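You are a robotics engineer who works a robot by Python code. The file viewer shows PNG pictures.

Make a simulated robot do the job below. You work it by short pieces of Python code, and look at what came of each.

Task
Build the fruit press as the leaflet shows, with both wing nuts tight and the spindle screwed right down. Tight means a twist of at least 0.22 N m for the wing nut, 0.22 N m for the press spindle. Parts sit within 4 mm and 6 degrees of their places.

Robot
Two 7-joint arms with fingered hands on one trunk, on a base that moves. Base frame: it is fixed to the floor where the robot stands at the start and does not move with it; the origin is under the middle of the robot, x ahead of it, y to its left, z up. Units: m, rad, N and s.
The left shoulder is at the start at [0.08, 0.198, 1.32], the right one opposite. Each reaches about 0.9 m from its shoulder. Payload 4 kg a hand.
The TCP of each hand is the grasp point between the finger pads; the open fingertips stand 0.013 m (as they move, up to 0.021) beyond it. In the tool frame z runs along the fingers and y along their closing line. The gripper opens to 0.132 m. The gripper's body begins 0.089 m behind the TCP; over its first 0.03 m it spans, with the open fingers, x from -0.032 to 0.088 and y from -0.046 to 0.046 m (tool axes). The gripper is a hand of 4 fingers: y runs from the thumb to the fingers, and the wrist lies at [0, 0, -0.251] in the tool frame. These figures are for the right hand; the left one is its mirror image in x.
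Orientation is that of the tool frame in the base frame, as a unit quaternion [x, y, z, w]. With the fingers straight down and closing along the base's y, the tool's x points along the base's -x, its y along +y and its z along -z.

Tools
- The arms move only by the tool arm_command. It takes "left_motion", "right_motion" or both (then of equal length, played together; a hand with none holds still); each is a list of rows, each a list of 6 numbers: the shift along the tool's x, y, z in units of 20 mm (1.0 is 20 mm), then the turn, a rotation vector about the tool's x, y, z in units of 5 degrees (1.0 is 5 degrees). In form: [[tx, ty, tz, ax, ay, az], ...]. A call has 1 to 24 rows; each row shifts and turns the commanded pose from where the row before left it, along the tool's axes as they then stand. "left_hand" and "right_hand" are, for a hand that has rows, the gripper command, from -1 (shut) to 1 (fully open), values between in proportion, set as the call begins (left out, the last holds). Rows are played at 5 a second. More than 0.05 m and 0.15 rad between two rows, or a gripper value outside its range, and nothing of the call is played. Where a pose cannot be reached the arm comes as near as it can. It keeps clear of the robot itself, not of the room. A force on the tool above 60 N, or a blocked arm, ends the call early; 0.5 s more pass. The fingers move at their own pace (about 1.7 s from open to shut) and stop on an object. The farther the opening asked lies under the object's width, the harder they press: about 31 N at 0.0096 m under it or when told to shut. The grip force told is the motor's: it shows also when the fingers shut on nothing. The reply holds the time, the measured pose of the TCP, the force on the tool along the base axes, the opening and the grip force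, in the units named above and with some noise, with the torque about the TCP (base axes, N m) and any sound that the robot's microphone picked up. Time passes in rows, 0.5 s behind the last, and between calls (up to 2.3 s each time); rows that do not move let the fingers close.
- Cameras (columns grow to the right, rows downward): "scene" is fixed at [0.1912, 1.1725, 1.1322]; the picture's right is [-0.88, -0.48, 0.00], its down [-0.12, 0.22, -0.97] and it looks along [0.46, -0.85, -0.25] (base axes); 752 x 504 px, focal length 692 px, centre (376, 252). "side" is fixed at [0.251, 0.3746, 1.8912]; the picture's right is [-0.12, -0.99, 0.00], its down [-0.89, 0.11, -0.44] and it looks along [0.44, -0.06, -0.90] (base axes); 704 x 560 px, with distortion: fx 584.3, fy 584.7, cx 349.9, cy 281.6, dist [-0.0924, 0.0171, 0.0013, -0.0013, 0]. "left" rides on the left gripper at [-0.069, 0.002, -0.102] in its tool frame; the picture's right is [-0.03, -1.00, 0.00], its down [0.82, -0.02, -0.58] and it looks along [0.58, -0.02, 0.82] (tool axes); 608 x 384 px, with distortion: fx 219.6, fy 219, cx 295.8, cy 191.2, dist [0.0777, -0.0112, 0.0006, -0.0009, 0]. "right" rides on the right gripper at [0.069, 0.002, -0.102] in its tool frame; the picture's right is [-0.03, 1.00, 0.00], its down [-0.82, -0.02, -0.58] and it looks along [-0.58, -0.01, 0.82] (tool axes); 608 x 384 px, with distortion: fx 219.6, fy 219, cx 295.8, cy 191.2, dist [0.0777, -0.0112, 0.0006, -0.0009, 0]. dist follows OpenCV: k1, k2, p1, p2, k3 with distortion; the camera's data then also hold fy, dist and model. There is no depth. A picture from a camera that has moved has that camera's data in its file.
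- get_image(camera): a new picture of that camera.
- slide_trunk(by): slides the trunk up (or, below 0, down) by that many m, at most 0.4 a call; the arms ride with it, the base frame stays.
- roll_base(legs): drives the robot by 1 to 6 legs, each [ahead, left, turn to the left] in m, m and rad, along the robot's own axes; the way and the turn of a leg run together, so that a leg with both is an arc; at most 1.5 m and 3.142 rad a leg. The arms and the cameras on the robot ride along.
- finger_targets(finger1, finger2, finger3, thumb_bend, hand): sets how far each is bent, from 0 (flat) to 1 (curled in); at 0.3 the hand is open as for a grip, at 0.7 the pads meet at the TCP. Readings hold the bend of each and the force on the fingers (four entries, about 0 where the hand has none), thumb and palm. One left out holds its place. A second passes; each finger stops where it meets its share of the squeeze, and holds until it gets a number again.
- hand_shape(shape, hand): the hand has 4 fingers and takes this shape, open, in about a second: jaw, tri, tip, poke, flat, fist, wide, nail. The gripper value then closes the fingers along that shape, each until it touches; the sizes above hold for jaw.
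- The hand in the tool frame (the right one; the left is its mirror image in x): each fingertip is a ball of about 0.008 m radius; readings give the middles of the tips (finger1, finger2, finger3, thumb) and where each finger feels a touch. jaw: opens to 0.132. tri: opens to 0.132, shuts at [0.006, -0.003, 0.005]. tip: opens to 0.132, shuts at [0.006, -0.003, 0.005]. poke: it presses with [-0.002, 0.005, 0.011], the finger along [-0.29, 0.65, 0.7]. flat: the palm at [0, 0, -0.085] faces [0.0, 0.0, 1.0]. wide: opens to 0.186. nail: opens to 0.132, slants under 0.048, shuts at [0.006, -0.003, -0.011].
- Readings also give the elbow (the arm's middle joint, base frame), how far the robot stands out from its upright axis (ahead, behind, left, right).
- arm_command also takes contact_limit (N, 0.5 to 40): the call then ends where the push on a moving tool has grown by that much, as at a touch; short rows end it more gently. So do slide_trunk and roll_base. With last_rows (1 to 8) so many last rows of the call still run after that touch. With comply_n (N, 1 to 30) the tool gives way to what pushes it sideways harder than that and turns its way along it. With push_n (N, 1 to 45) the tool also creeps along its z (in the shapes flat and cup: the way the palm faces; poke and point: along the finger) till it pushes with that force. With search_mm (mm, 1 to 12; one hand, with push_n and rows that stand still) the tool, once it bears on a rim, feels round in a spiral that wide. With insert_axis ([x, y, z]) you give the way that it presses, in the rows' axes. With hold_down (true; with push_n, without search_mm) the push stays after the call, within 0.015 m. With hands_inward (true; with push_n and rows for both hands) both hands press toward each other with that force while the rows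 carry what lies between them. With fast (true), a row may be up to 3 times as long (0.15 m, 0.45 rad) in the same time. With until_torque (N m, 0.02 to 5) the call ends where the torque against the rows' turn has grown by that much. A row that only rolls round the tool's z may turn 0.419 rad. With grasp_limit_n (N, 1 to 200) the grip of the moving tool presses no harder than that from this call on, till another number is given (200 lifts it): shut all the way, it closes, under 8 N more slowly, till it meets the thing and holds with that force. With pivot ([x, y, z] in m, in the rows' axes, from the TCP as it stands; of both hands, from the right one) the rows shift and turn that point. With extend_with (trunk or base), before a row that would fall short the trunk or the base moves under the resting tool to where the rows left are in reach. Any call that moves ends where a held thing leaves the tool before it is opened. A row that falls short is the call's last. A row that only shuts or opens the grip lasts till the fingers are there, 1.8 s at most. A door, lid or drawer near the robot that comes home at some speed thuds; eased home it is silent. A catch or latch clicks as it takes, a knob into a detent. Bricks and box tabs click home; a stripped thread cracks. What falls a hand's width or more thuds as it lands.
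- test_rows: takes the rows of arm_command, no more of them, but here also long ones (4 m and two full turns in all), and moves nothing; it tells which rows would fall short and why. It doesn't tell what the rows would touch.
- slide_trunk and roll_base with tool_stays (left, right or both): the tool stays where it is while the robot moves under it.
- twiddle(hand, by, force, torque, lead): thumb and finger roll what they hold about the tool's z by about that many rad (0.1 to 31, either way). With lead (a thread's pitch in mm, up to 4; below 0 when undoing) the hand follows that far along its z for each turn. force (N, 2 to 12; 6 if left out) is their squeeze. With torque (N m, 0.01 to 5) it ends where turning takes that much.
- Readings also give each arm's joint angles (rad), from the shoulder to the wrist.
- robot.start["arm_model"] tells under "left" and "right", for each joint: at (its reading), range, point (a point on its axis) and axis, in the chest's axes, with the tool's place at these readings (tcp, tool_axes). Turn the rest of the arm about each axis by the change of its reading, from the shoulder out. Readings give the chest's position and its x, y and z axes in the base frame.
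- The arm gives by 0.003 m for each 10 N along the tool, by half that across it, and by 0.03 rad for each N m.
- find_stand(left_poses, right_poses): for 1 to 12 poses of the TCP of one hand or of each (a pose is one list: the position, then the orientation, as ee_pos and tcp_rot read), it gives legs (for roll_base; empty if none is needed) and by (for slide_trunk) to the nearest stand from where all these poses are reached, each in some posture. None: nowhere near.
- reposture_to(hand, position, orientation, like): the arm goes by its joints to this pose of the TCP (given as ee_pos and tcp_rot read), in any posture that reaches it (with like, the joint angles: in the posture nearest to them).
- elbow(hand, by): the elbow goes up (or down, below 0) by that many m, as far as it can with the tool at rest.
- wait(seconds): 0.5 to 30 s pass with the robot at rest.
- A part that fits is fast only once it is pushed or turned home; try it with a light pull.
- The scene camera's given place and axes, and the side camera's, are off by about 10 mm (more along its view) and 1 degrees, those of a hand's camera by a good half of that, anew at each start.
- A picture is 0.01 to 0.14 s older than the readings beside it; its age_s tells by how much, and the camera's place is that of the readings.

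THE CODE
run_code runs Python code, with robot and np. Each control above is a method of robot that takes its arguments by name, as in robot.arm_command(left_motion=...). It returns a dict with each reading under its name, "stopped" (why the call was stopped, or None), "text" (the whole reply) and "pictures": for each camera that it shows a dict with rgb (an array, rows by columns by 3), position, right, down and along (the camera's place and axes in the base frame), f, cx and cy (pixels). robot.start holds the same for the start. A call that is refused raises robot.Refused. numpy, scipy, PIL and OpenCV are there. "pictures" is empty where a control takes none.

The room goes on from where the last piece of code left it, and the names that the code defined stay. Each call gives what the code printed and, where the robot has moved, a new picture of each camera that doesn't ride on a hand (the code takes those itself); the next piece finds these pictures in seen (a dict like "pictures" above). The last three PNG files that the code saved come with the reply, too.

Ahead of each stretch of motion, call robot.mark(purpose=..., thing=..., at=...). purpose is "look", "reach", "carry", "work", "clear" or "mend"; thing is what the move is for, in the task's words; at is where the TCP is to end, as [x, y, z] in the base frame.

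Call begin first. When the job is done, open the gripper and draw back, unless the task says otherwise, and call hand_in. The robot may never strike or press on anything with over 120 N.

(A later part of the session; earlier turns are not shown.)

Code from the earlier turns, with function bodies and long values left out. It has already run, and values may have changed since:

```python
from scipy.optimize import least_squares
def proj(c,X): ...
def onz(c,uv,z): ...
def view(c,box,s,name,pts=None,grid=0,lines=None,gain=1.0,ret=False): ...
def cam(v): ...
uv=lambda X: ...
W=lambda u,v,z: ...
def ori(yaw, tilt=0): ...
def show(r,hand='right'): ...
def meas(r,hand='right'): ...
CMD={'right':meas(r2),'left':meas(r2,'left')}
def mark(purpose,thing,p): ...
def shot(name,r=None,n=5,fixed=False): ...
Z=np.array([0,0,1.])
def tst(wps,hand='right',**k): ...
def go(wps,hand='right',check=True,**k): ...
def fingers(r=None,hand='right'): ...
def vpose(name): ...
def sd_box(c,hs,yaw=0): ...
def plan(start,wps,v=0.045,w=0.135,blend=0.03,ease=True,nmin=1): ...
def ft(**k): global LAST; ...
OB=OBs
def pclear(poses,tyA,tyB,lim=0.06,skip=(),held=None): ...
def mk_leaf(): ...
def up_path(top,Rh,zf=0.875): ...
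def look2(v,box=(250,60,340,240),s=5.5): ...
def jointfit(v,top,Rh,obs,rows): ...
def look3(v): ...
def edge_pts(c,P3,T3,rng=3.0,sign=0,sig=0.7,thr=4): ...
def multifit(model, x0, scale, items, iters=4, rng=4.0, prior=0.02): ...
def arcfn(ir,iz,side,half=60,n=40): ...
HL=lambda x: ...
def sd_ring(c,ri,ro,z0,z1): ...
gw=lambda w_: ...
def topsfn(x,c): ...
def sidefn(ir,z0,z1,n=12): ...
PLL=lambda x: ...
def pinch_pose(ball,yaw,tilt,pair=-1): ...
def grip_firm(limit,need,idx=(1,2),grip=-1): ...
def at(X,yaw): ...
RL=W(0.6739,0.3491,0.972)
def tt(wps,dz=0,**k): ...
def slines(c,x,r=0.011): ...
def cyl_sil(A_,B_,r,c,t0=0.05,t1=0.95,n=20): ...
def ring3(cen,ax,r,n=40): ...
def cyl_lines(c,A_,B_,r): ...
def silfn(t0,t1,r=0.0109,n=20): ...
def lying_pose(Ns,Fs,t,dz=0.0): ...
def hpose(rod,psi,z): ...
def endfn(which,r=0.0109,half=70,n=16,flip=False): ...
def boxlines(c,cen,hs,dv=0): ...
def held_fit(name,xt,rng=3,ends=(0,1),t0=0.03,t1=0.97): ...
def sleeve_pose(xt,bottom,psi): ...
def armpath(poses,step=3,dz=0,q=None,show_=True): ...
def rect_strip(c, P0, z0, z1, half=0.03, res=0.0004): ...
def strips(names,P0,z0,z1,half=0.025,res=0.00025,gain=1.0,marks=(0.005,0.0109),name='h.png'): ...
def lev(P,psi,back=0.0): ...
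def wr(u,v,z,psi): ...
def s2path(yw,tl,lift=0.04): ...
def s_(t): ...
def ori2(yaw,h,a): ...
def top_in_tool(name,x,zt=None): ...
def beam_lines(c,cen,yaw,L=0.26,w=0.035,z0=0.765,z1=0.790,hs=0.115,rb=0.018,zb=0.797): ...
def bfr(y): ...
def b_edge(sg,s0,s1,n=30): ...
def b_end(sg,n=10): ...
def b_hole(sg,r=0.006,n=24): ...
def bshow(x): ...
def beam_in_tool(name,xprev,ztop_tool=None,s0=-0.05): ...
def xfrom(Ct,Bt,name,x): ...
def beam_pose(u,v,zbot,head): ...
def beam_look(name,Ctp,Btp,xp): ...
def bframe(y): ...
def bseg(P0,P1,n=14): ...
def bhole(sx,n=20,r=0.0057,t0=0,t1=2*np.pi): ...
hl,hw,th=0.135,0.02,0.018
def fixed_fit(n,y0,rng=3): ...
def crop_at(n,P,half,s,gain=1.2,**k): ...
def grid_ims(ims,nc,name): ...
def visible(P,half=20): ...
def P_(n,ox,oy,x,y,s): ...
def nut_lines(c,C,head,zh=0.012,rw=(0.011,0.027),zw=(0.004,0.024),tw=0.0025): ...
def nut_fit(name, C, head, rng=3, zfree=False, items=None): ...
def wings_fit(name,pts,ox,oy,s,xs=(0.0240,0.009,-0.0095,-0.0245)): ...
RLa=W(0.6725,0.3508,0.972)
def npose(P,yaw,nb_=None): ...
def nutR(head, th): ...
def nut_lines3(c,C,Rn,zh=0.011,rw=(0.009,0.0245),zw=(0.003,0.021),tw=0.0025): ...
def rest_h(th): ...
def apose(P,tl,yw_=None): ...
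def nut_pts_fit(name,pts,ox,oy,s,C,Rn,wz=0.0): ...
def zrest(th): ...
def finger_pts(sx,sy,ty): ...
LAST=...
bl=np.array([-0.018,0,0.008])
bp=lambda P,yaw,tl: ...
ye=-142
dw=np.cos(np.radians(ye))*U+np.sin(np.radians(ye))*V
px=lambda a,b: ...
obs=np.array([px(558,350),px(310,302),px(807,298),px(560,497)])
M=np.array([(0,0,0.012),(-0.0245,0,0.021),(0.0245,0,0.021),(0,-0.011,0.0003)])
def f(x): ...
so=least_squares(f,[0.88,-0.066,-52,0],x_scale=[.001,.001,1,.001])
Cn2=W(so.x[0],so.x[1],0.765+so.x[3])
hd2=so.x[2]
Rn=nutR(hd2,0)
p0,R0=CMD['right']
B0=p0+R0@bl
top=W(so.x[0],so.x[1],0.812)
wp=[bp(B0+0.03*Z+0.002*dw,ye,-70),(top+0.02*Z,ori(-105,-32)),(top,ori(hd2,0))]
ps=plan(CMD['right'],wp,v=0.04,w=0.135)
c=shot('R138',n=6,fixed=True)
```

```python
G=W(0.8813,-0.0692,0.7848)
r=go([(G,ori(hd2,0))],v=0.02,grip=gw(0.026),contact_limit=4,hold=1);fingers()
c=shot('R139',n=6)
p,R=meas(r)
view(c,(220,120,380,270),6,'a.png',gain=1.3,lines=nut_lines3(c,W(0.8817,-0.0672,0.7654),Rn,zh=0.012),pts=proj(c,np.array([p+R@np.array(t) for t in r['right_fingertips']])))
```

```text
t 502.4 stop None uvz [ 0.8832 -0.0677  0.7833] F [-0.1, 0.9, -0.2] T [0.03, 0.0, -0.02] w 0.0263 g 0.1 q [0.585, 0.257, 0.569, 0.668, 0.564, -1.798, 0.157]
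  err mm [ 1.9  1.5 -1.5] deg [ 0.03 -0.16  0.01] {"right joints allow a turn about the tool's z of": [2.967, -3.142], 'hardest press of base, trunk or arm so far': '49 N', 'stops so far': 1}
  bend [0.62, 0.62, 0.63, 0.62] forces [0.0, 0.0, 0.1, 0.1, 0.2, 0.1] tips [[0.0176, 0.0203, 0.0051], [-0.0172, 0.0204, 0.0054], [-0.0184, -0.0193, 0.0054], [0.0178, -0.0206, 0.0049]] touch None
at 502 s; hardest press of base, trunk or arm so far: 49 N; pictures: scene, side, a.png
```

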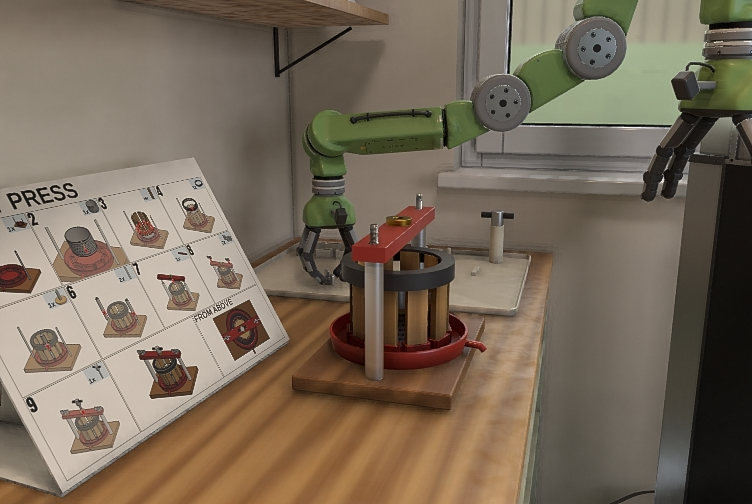

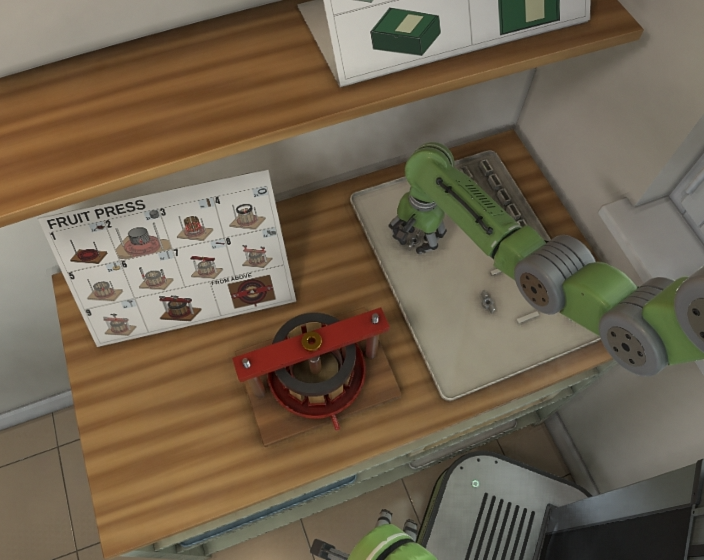

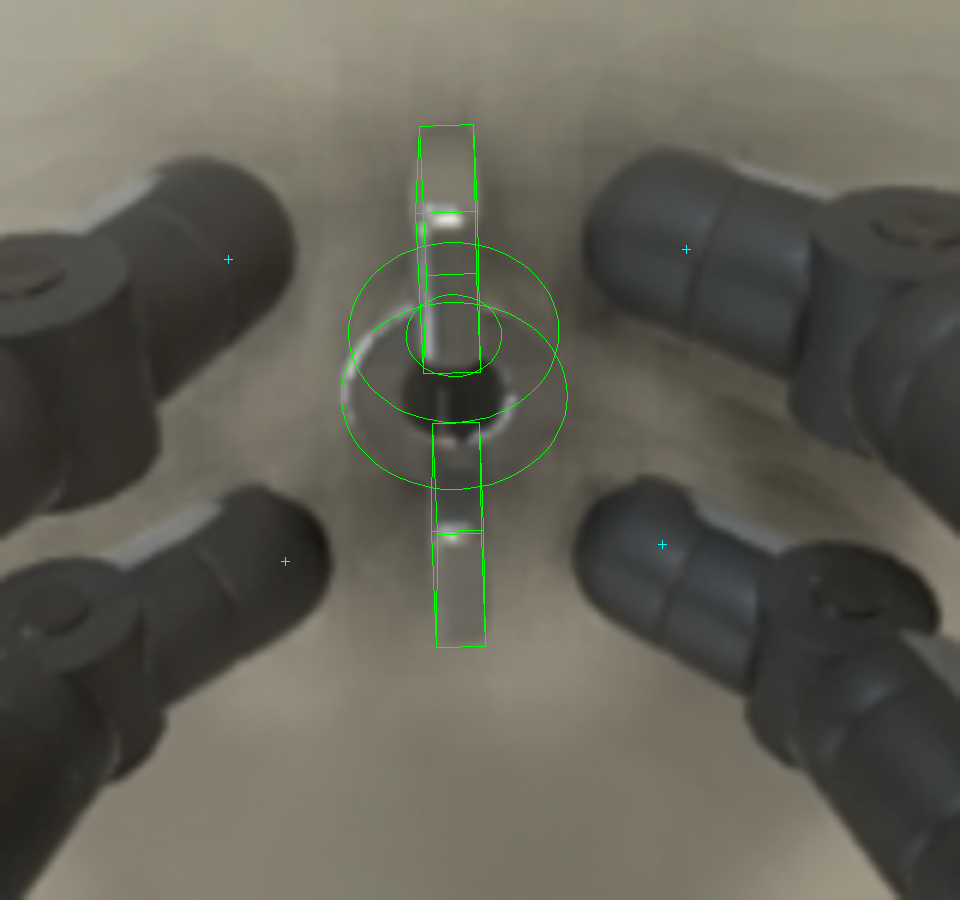

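```python
p0,R0=CMD['right']
r=go([(p0+R0@np.array([0.0013,0,0]),R0)],grip=-1,grasp_limit_n=14,hold=3,quiet=True,check=False)
f_=r['right_finger forces']
if min(f_[i] for i in (0,1,2,4))<6: r=go([],hold=3,quiet=True)
show(r);fingers(r)
c=shot('R140',n=6)
p,R=meas(r)
view(c,(220,120,380,270),6,'a.png',gain=1.3,pts=proj(c,np.array([p+R@np.array(t) for t in r['right_fingertips']])))
```

```text
t 504.3 stop None uvz [ 0.8806 -0.0662  0.7842] F [-0.1, -0.5, -0.2] T [0.03, -0.03, -0.02] w 0.0019 g 14.2 q [0.583, 0.251, 0.572, 0.672, 0.564, -1.799, 0.159]
  bend [0.69, 0.7, 0.71, 0.71] forces [13.1, 11.9, 11.8, 0.0, 13.2, 0.0] tips [[0.0171, 0.0083, 0.0051], [-0.0178, 0.0089, 0.0046], [-0.0181, -0.0069, 0.0035], [0.0178, -0.0073, 0.0049]] touch [[0.0187, 0.0044, 0.0044], [-0.0184, 0.0043, 0.0043], [-0.0181, -0.0021, 0.0036], [0.0178, -0.0023, 0.0055]]
at 504 s; hardest press of base, trunk or arm so far: 49 N; pictures: scene, side, a.png
```

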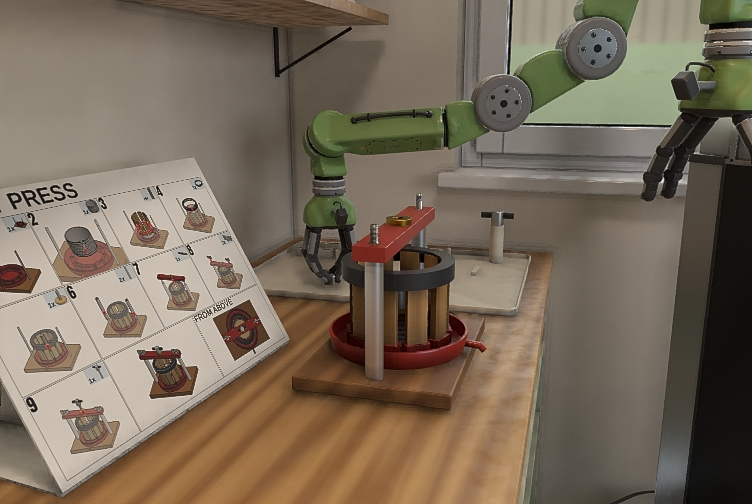

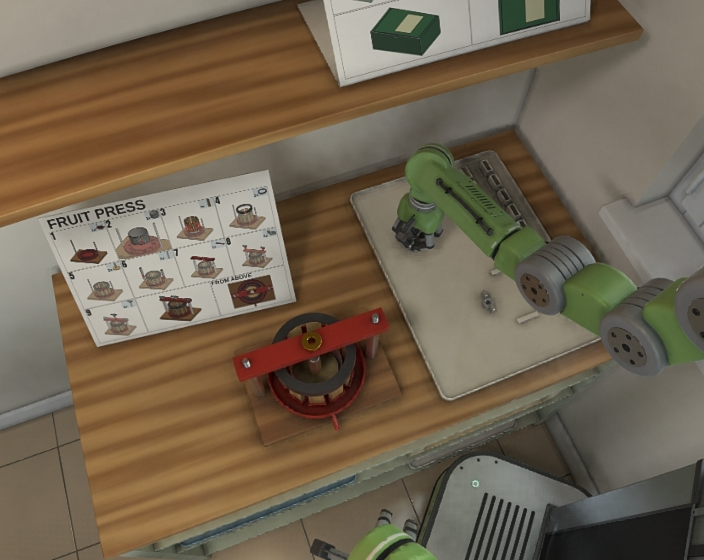

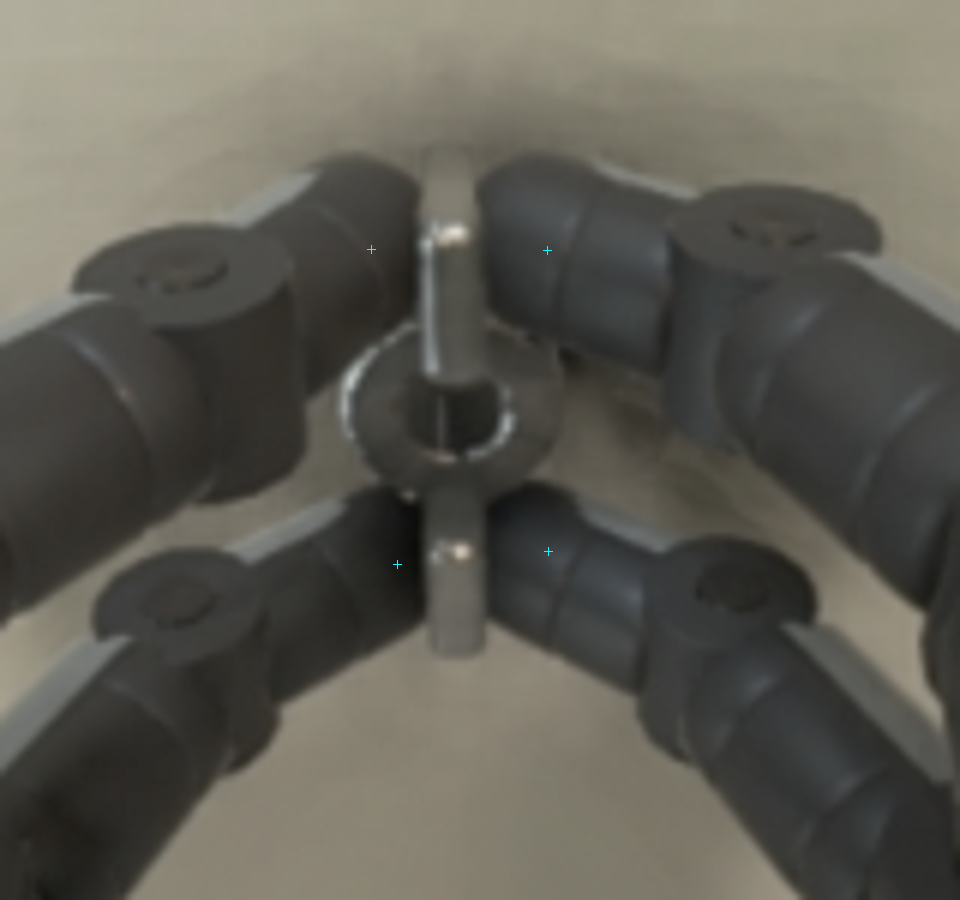

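```python
c=cam('R140');pv,Rv=vpose('R140')
px=lambda a,b:(220+a/6-0.5,120+b/6-0.5)
b_=onz(c,px(452,410),pv[2]-0.0187+0.012);print('bore top in tool',(b_-pv)@Rv)
nb=np.array([0.0,0.0005,0.0187])
OB.pop('nut2',None)
p0,R0=CMD['right']
wp=[(p0+0.03*Z,ori(hd2+4,0)),(W(0.845,-0.035,0.875),ori(-10,0)),(W(0.78,0.03,0.95),ori(45,0)),(W(0.762,0.16,1.012),ori(105,0)),(W(0.715,0.31,1.028),ori(158,0)),npose(W(0.6725,0.3508,0.985),176)]
ps=plan(CMD['right'],wp,v=0.045,w=0.14,blend=0.04);print(len(ps),tst(wp,v=0.045,w=0.14,blend=0.04))
held=[[0,0,0.012,0.012],[0.02,0,0.008,0.009],[-0.02,0,0.008,0.009]]
print(pclear(ps[3:],0.008,0.008,0.05,held=held));armpath(ps,4)
```

```text
bore top in tool [-0.0004  0.0006  0.0067]
32 None
[(7.7, 'rodL', 'held', 1.0), (30.2, 'beam', 'held', 1.0), (38.9, 'shelf', 'wrist', 0.43), (48.7, 'slL', 'held', 1.0)]
0 [ 0.881 -0.068  0.801] q [ 0.58  0.23  0.62  0.69  0.59 -1.87  0.15] e 0.0 elb [ 0.59 -0.14  1.1 ] w [ 0.88 -0.07  1.05] [(135, 'shelf'), (157, 'trayF')]
4 [ 0.857 -0.046  0.854] q [ 0.52  0.09  0.79  0.83  0.73 -2.12 -0.14] e 0.0 elb [ 0.56 -0.14  1.1 ] w [ 0.86 -0.05  1.11] [(82, 'shelf'), (174, 'beam')]
8 [ 0.823 -0.013  0.9  ] q [ 0.43 -0.02  0.93  0.94  0.87 -2.35 -0.46] e 0.0 elb [ 0.54 -0.13  1.1 ] w [ 0.82 -0.01  1.15] [(43, 'shelf'), (158, 'beam')]
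12 [0.787 0.028 0.944] q [ 0.32 -0.09  1.05  1.    1.04 -2.57 -0.73] e 0.0 elb [ 0.53 -0.12  1.11] w [0.79 0.03 1.19] [(31, 'shelf'), (149, 'rodR')]
16 [0.772 0.09  0.979] q [ 0.18  0.03  1.05  0.94  1.17 -2.72 -1.03] e 0.0 elb [ 0.54 -0.08  1.13] w [0.77 0.09 1.23] [(31, 'shelf'), (153, 'rodR')]
20 [0.76  0.161 1.009] q [ 0.05  0.25  0.92  0.87  1.26 -2.82 -1.37] e 0.0 elb [ 0.55 -0.04  1.15] w [0.76 0.16 1.26] [(41, 'shelf'), (153, 'rodR')]
24 [0.734 0.25  1.022] q [-0.1   0.58  0.55  0.91  1.23 -2.8  -1.8 ] e 0.0 elb [0.56 0.02 1.17] w [0.73 0.25 1.27] [(67, 'shelf'), (152, 'rodR')]
28 [0.695 0.329 1.017] q [-0.23  0.92  0.12  0.92  1.02 -2.55 -2.39] e 0.0 elb [0.55 0.07 1.19] w [0.7  0.33 1.27] [(106, 'shelf'), (168, 'rodL')]
31 [0.673 0.351 1.004] q [-0.28  0.98  0.03  0.89  0.93 -2.43 -2.6 ] e 0.0001 elb [0.54 0.08 1.19] w [0.67 0.35 1.26] [(129, 'shelf'), (153, 'rodL')]
at 504 s; hardest press of base, trunk or arm so far: 49 N; pictures: scene, side
```

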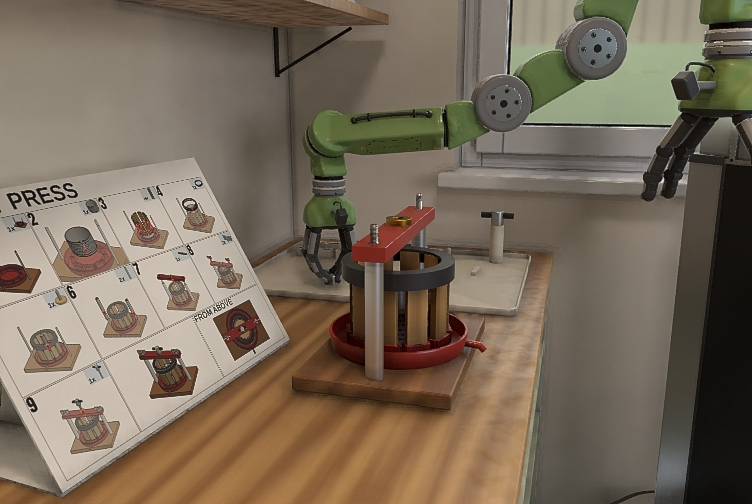

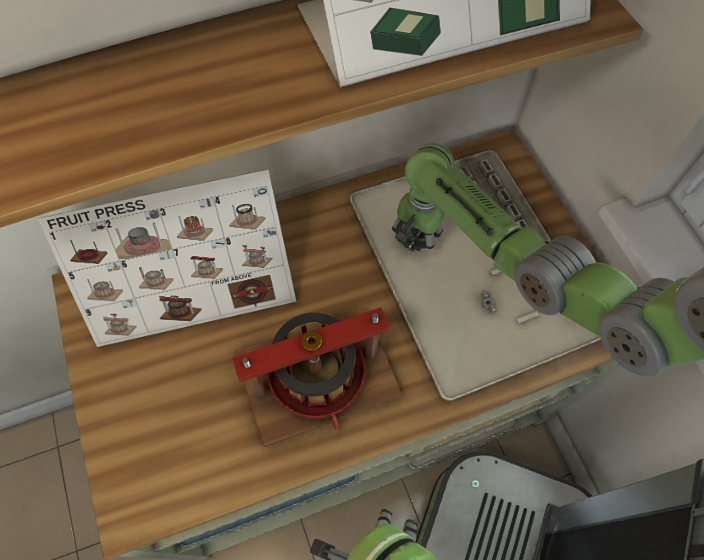

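```python
nb=np.array([-0.0003,0.0006,0.0187])
wp=[(p0+0.03*Z,ori(hd2+4,0)),(W(0.835,-0.04,0.87),ori(-10,0)),(W(0.765,0.025,0.95),ori(45,0)),(W(0.748,0.16,1.015),ori(105,0)),(W(0.71,0.305,1.028),ori(160,0)),npose(W(0.6720,0.3500,0.984),180)]
ps=plan(CMD['right'],wp,v=0.045,w=0.14,blend=0.04)
print(pclear(ps[3:],0.008,0.008,0.06,held=held))
mark('carry','wing nut',npose(W(0.6725,0.3508,0.972),180)[0])
r=go(wp,v=0.045,w=0.14,blend=0.04);fingers()
c=shot('R141',n=6,fixed=True)
view(c,(150,60,450,330),4,'a.png',gain=1.3)
grid_ims([crop_at('R141S',W(0.6739,0.3491,0.98),40,10,gain=1.3),crop_at('R141D',W(0.6739,0.3491,0.97),40,10,gain=1.3)],2,'b.png')
```

```text
[(6.7, 'rodL', 'held', 1.0), (29.2, 'beam', 'held', 1.0), (47.7, 'slL', 'held', 1.0), (50.0, 'trayF', 'held', 0.0), (51.1, 'shelf', 'wrist', 0.28), (52.3, 'rodR', 'fingerA+1', 0.52), (52.4, 'bush', 'held', 0.72), (55.0, 'table', 'held', 0.0)]
t 512.0 stop None uvz [0.6721 0.3541 1.0002] F [-0.5, -0.5, -0.2] T [0.0, 0.03, 0.01] w 0.0022 g 14.5 q [-0.284, 0.897, 0.222, 0.73, 0.862, -2.339, -2.735]
  err mm [-0.2  3.5 -2.5] deg [-0.15 -0.33 -0.2 ] {"right joints allow a turn about the tool's z of": [5.934, -0.175], 'hardest press of base, trunk or arm so far': '49 N', 'stops so far': 1}
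  bend [0.7, 0.7, 0.71, 0.71] forces [13.2, 11.7, 11.6, 0.0, 13.1, 0.0] tips [[0.0171, 0.0083, 0.0051], [-0.0178, 0.0089, 0.0046], [-0.0181, -0.0069, 0.0035], [0.0178, -0.0073, 0.0049]] touch [[0.0182, 0.0041, 0.0044], [-0.0181, 0.0042, 0.0038], [-0.0178, -0.0011, 0.0048], [0.0181, -0.0025, 0.0045]]
at 512 s; hardest press of base, trunk or arm so far: 49 N; pictures: scene, side, a.png, b.png
```

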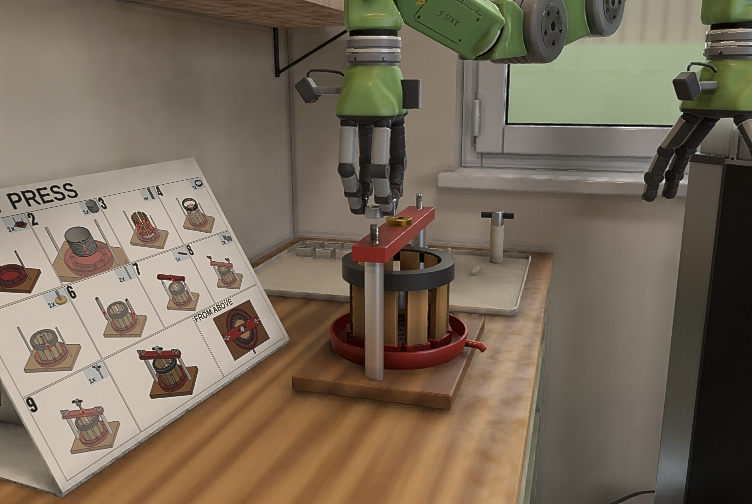

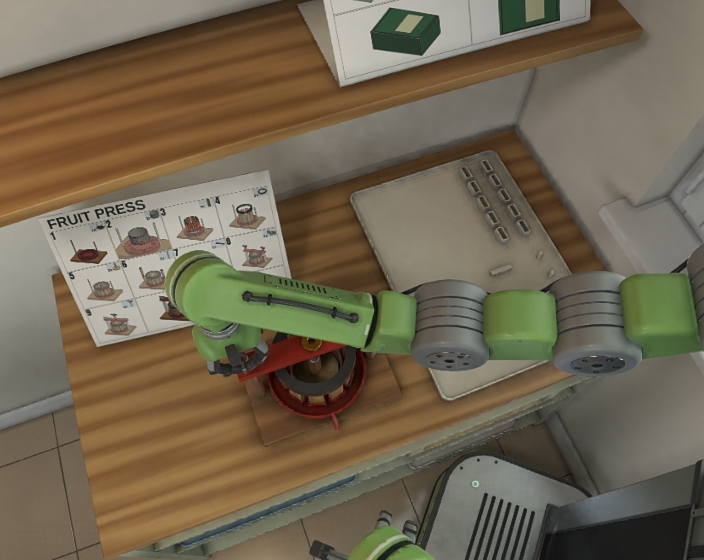

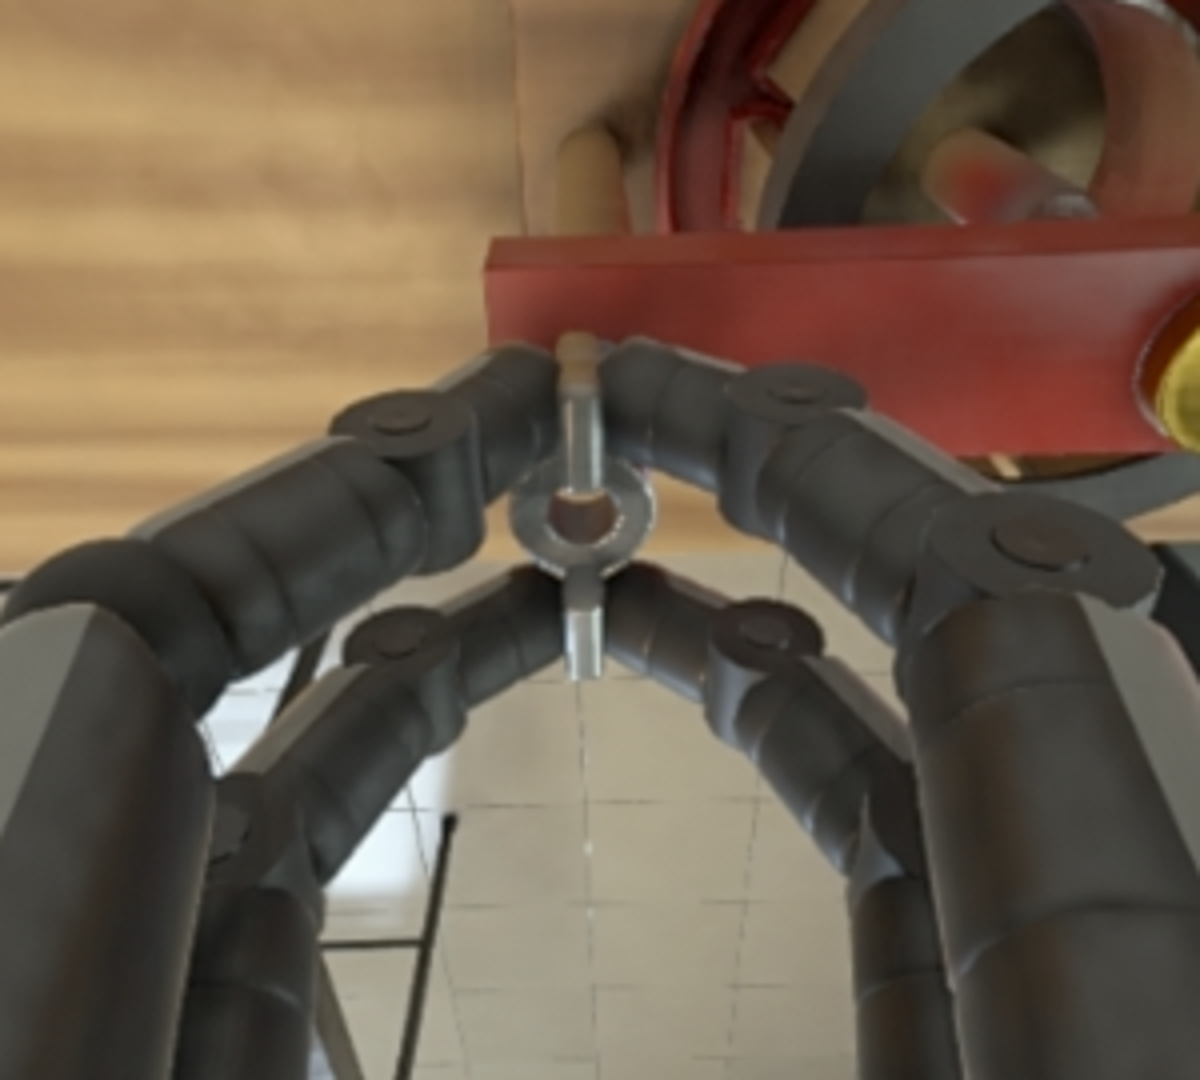

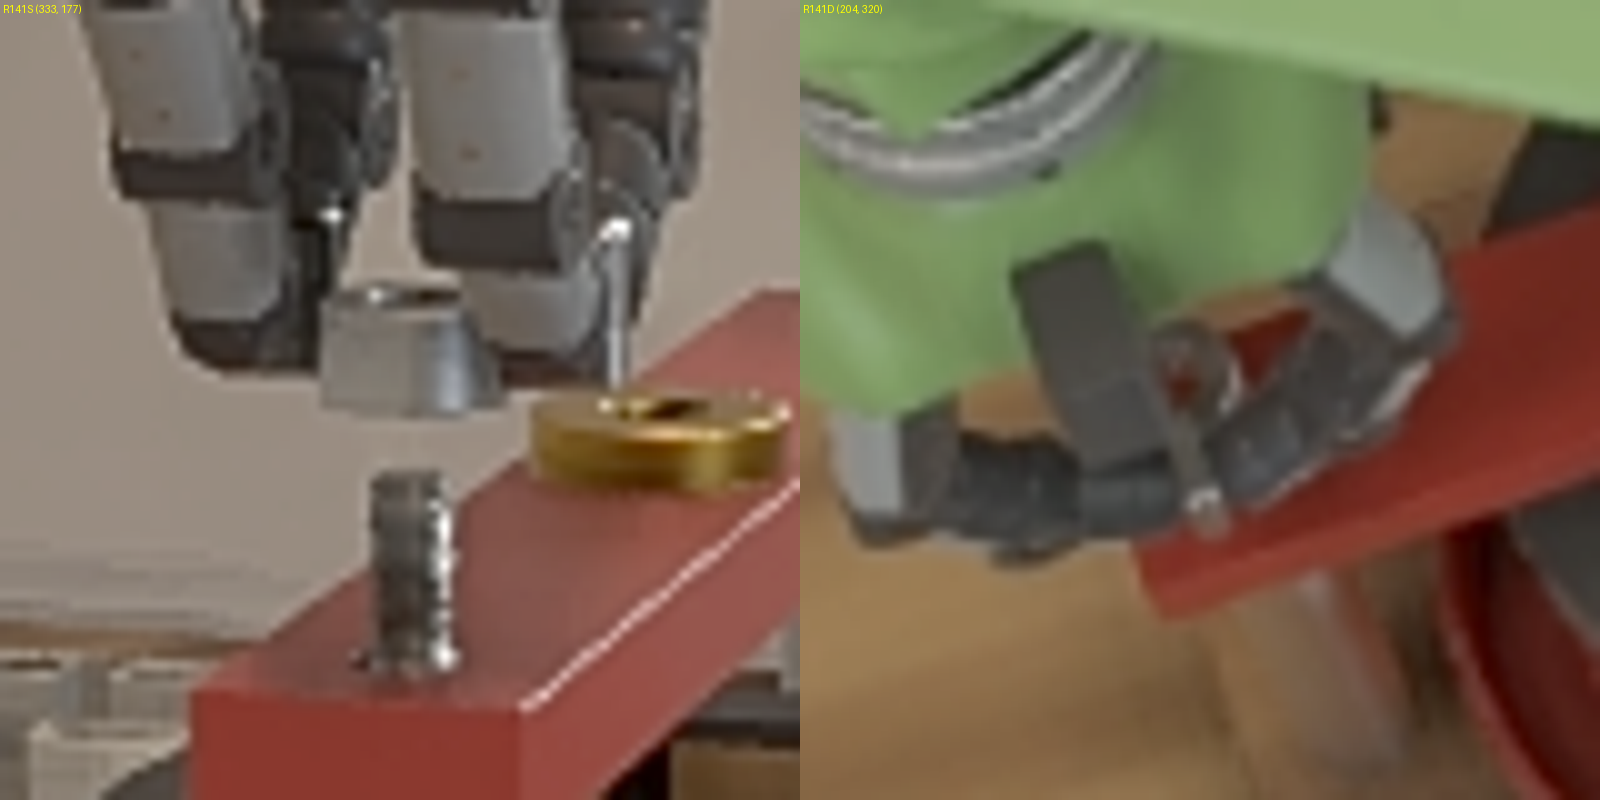

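```python
strips(['R141S','R141'],RL if len(np.atleast_1d(RL))==3 else W(*RL,0.972),0.78,1.01,half=0.025,res=0.0003,name='a.png')
print(RL,RLa,uv(np.array(RLa)))
strips(['R141S'],W(0.6739,0.3491,0.972),0.945,1.005,half=0.022,res=0.0001,name='b.png',marks=(0.0045,0.011))
```

```text
[0.5785 0.4912 0.972 ] [0.5768 0.4926 0.972 ] [0.6725 0.3508 0.972 ]
at 512 s; hardest press of base, trunk or arm so far: 49 N; pictures: a.png, b.png
```

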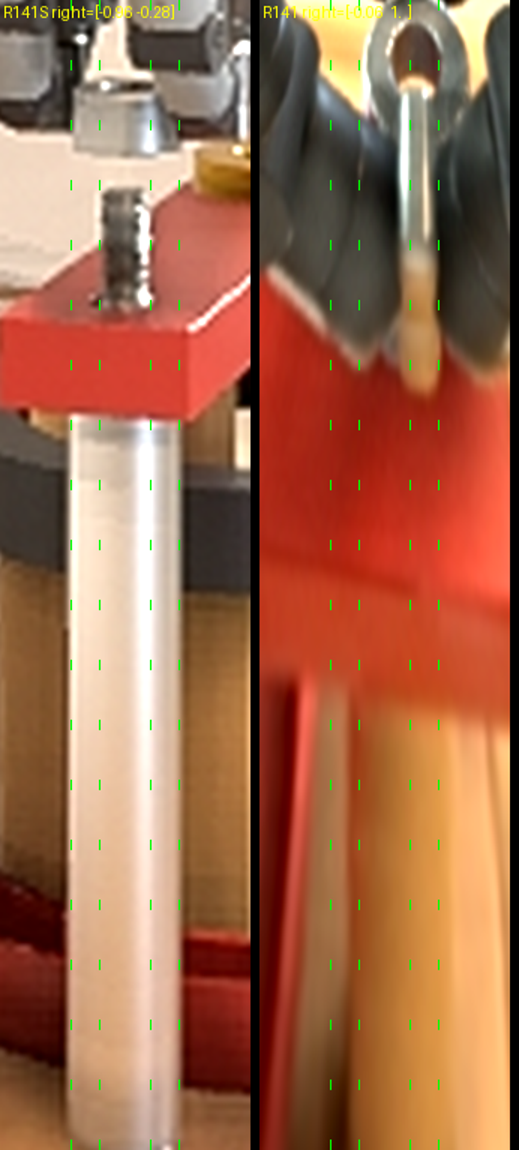

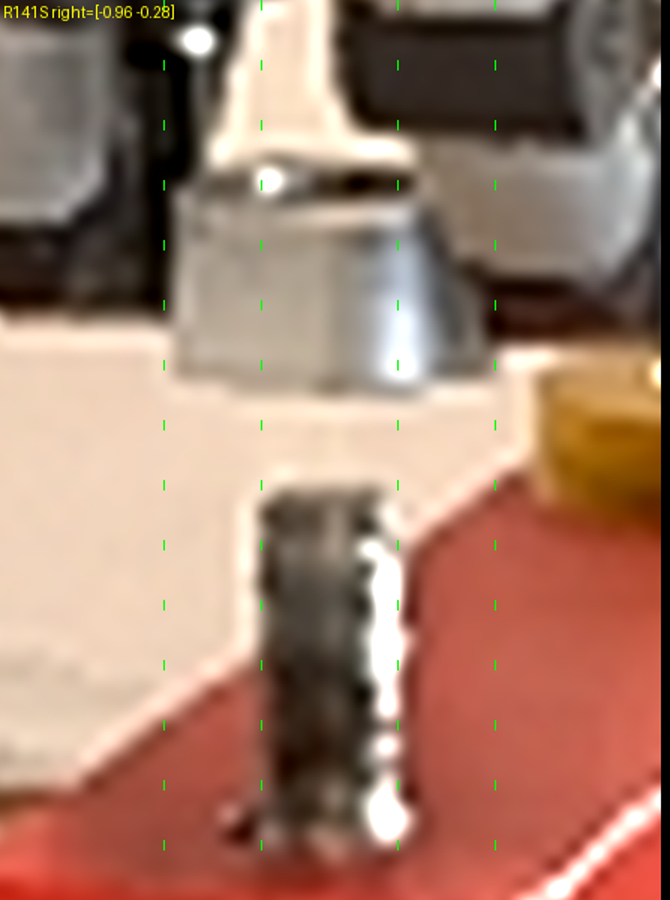

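```python
c=cam('R141');print(hl,hw,th)
view(c,(260,105,320,165),16,'a.png',gain=1.0,grid=5)
a=c['rgb'].astype(float)
# beam end edge: strongest green drop along rows
for y in (121,124,128,132,136,140,144):
    row=a[y,262:282,1];g=-np.diff(row);i=g.argmax();xs=262+0.5+(np.arange(i-1,i+2)*g[i-1:i+2]).sum()/g[i-1:i+2].sum()
    print(y,round(xs,2),uv(onz(c,(xs,y),0.9495)).round(4))
pv,Rv=vpose('R141');print('tcp(view)',uv(pv),'nut base',uv(pv+Rv@nb))
print('bore',uv(onz(c,(150+582/4-0.5,60+516/4-0.5),pv[2]-0.0067)))
# same edge in the fixed cameras, against the rod
cs=cam('R127D');view(cs,(225,340,275,390),16,'b.png',gain=1.1,grid=5,pts=proj(cs,np.array([W(0.6739,0.3491,0.9495),W(0.6739,0.3491,0.972),W(0.6739+hw,0.3491+hl-0.115,0.9495),W(0.6739-hw,0.3491+hl-0.115,0.9495)])))
```

```text
0.135 0.02 0.018
121 271.79 [0.6967 0.3703 0.9495]
124 270.89 [0.6947 0.3711 0.9495]
128 270.31 [0.6919 0.3718 0.9495]
132 270.53 [0.6891 0.3719 0.9495]
136 270.66 [0.6862 0.3721 0.9495]
140 271.48 [0.6832 0.3718 0.9495]
144 271.59 [0.6801 0.372  0.9495]
tcp(view) [0.6715 0.356  1.001 ] nut base [0.6713 0.3553 0.9823]
bore [0.6706 0.3553 0.9943]
at 512 s; hardest press of base, trunk or arm so far: 49 N; pictures: a.png, b.png
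```

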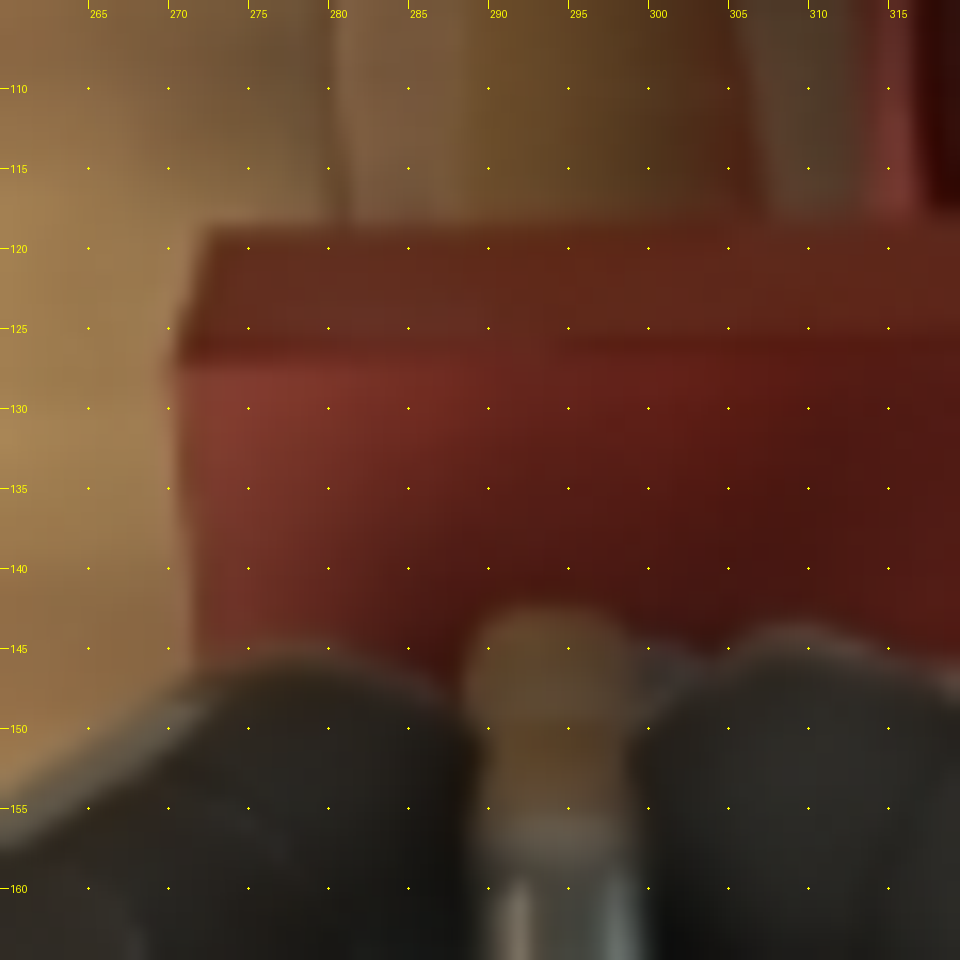

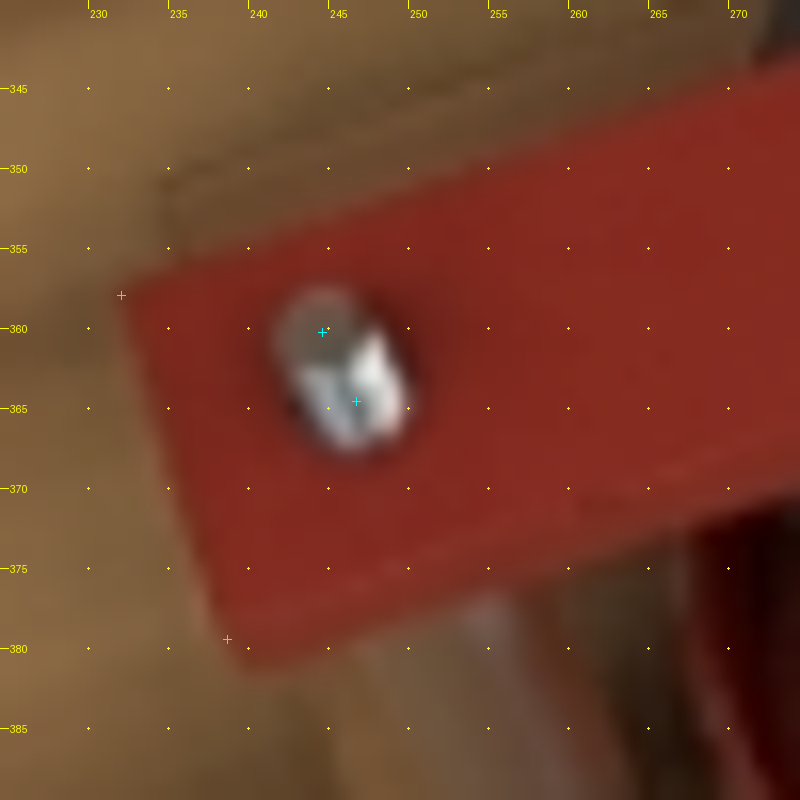

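```python
p0,R0=CMD['right'];pm0=meas(LAST)[0]
r=go([(p0+W(0.0008,-0.0026,-0.0055),R0)],v=0.004,hold=1,contact_limit=3)
print('moved',(uv(meas(r)[0]-pm0)*1000).round(1))
def vcheck(n,z=0.9495,ys=(132,136,140,144,148),x0=262,x1=284):
    c=cam(n);a=c['rgb'].astype(float);o=[]
    for y in ys:
        row=a[y,x0:x1,1];g=-np.diff(row);i=int(np.clip(g.argmax(),1,len(g)-2));xs=x0+0.5+(np.arange(i-1,i+2)*g[i-1:i+2]).sum()/g[i-1:i+2].sum()
        o.append(uv(onz(c,(xs,y),z))[1])
    pv,Rv=vpose(n);print('beam end v',np.round(o,4),'nut base',uv(pv+Rv@nb).round(4),'nut-rod v mm',round((uv(pv+Rv@nb)[1]-(np.median(o)-0.0205))*1000,1))
c=shot('R142',n=6,fixed=True);vcheck('R142',ys=(134,137,140,143))
strips(['R142S'],W(0.6739,0.3491,0.972),0.945,1.005,half=0.022,res=0.0001,name='b.png',marks=(0.0045,0.011))
view(c,(250,110,340,200),10,'a.png',gain=1.2,grid=10)
```

```text
t 513.8 stop None uvz [0.6748 0.351  0.9946] F [0.3, 1.4, 0.1] T [0.02, -0.02, 0.0] w 0.0022 g 14.2 q [-0.279, 0.876, 0.227, 0.742, 0.859, -2.334, -2.742]
  err mm [ 1.7  3.  -2.6] deg [-0.03 -0.23 -0.2 ] {"right joints allow a turn about the tool's z of": [5.934, -0.175], 'hardest press of base, trunk or arm so far': '49 N', 'stops so far': 1}
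moved [ 2.7 -3.1 -5.6]
beam end v [0.3718 0.3718 0.3718 0.3719] nut base [0.6729 0.3517 0.9762] nut-rod v mm 0.4
at 514 s; hardest press of base, trunk or arm so far: 49 N; pictures: scene, side, b.png, a.png
```

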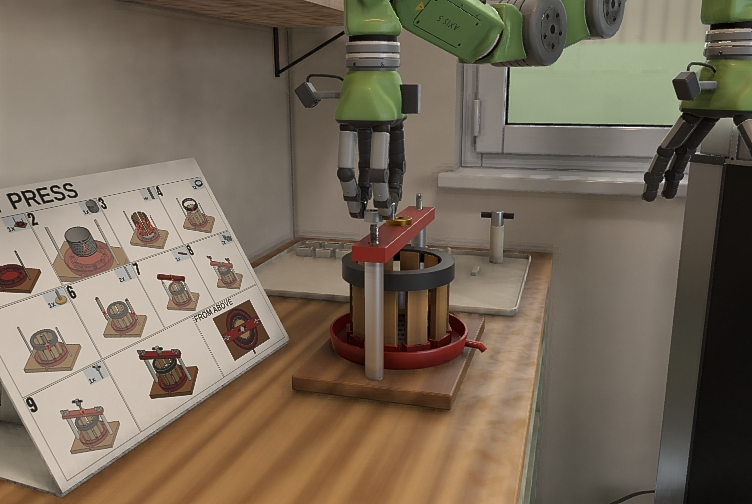

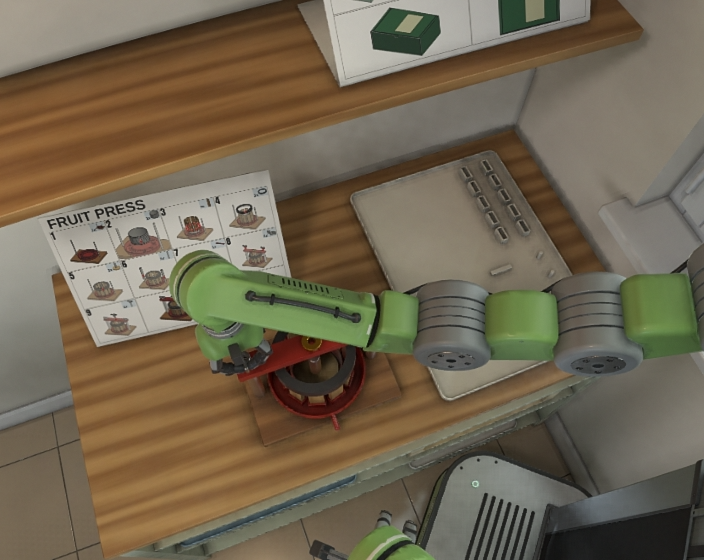

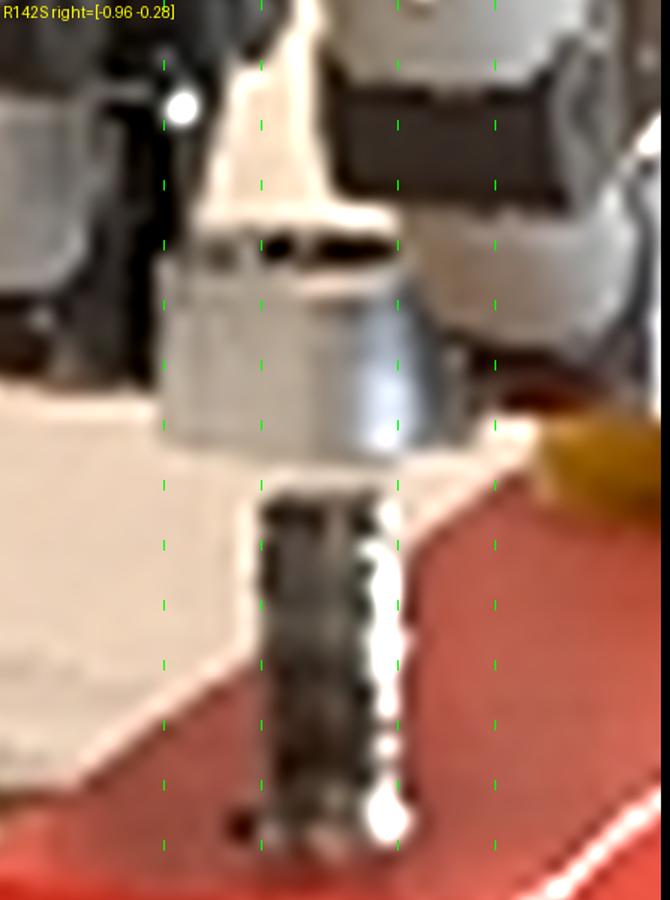

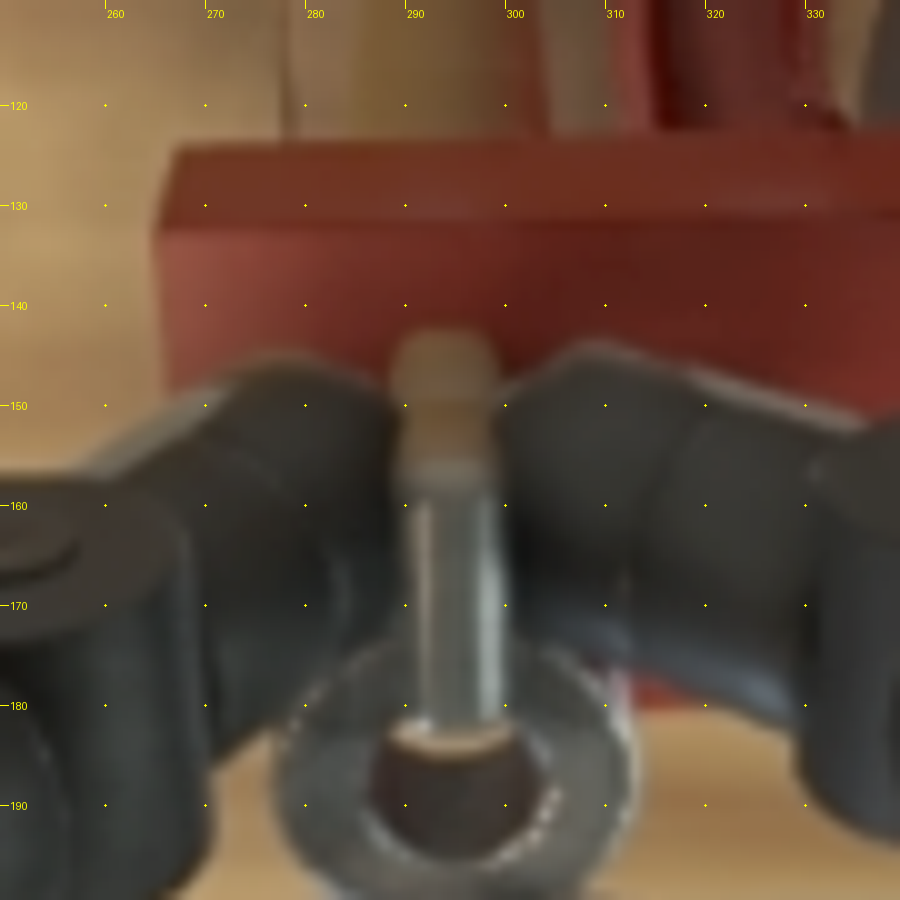

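```python
p0,R0=CMD['right'];pm0=meas(LAST)[0]
r=go([(p0+W(-0.0008,-0.0002,-0.002),R0),(p0+W(-0.0008,-0.0002,-0.012),R0)],v=0.0018,blend=0.001,ease=False,contact_limit=3.5)
print('moved',(uv(meas(r)[0]-pm0)*1000).round(1));print(r['text'][:400])
c=shot('R143',n=6,fixed=True);vcheck('R143',ys=(138,141,144,147),x0=255)
strips(['R143S'],W(0.6739,0.3491,0.972),0.945,1.005,half=0.022,res=0.0001,name='b.png',marks=(0.0045,0.011))
view(c,(250,120,340,210),10,'a.png',gain=1.2,grid=10)
```

```text
t 515.9 stop stopped in row 7 (right hand): the force on the tool changed by as much as was asked; the commanded pose now lies on the row's line, as far along as the tool got uvz [0.6736 0.3503 0.9837] F [2.7, 0.9, -1.5] T [0.0, -0.05, 0.02] w 0.0017 g 14.1 q [-0.281, 0.862, 0.218, 0.752, 0.841, -2.309, -2.758]
  err mm [ 1.3  2.5 -1.5] deg [-0.04 -0.34 -0.2 ] {"right joints allow a turn about the tool's z of": [5.934, -0.175], 'hardest press of base, trunk or arm so far': '49 N', 'stops so far': 1}
moved [ -1.2  -0.8 -10.9]
t: 515.9
left_ee_pos: [0.2337, 0.3265, 1.0056]
left_tcp_rot: [-0.502, 0.865, 0.0, -0.001]
left_force: [0.4, 0.0, 0.4]
left_wrist_torque: [0.02, 0.02, -0.05]
left_width: 0.1319
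left_finger_force: 0.0
left_shape: jaw
left_bend: [0.3, 0.3, 0.3, 0.3]
left_finger forces: [0.0, 0.0, 0.1, 0.1, 0.0, 0.0]
left_fingertips: [[-0.0188, 0.0744, 0.0053], [0.0185, 0.0745, 0.004], [0.0177, -0.0738, 0.0055], [-0.0
beam end v [0.3718 0.3718 0.3718 0.3718] nut base [0.6727 0.3509 0.9661] nut-rod v mm -0.4
at 516 s; hardest press of base, trunk or arm so far: 49 N; pictures: scene, side, b.png, a.png
```

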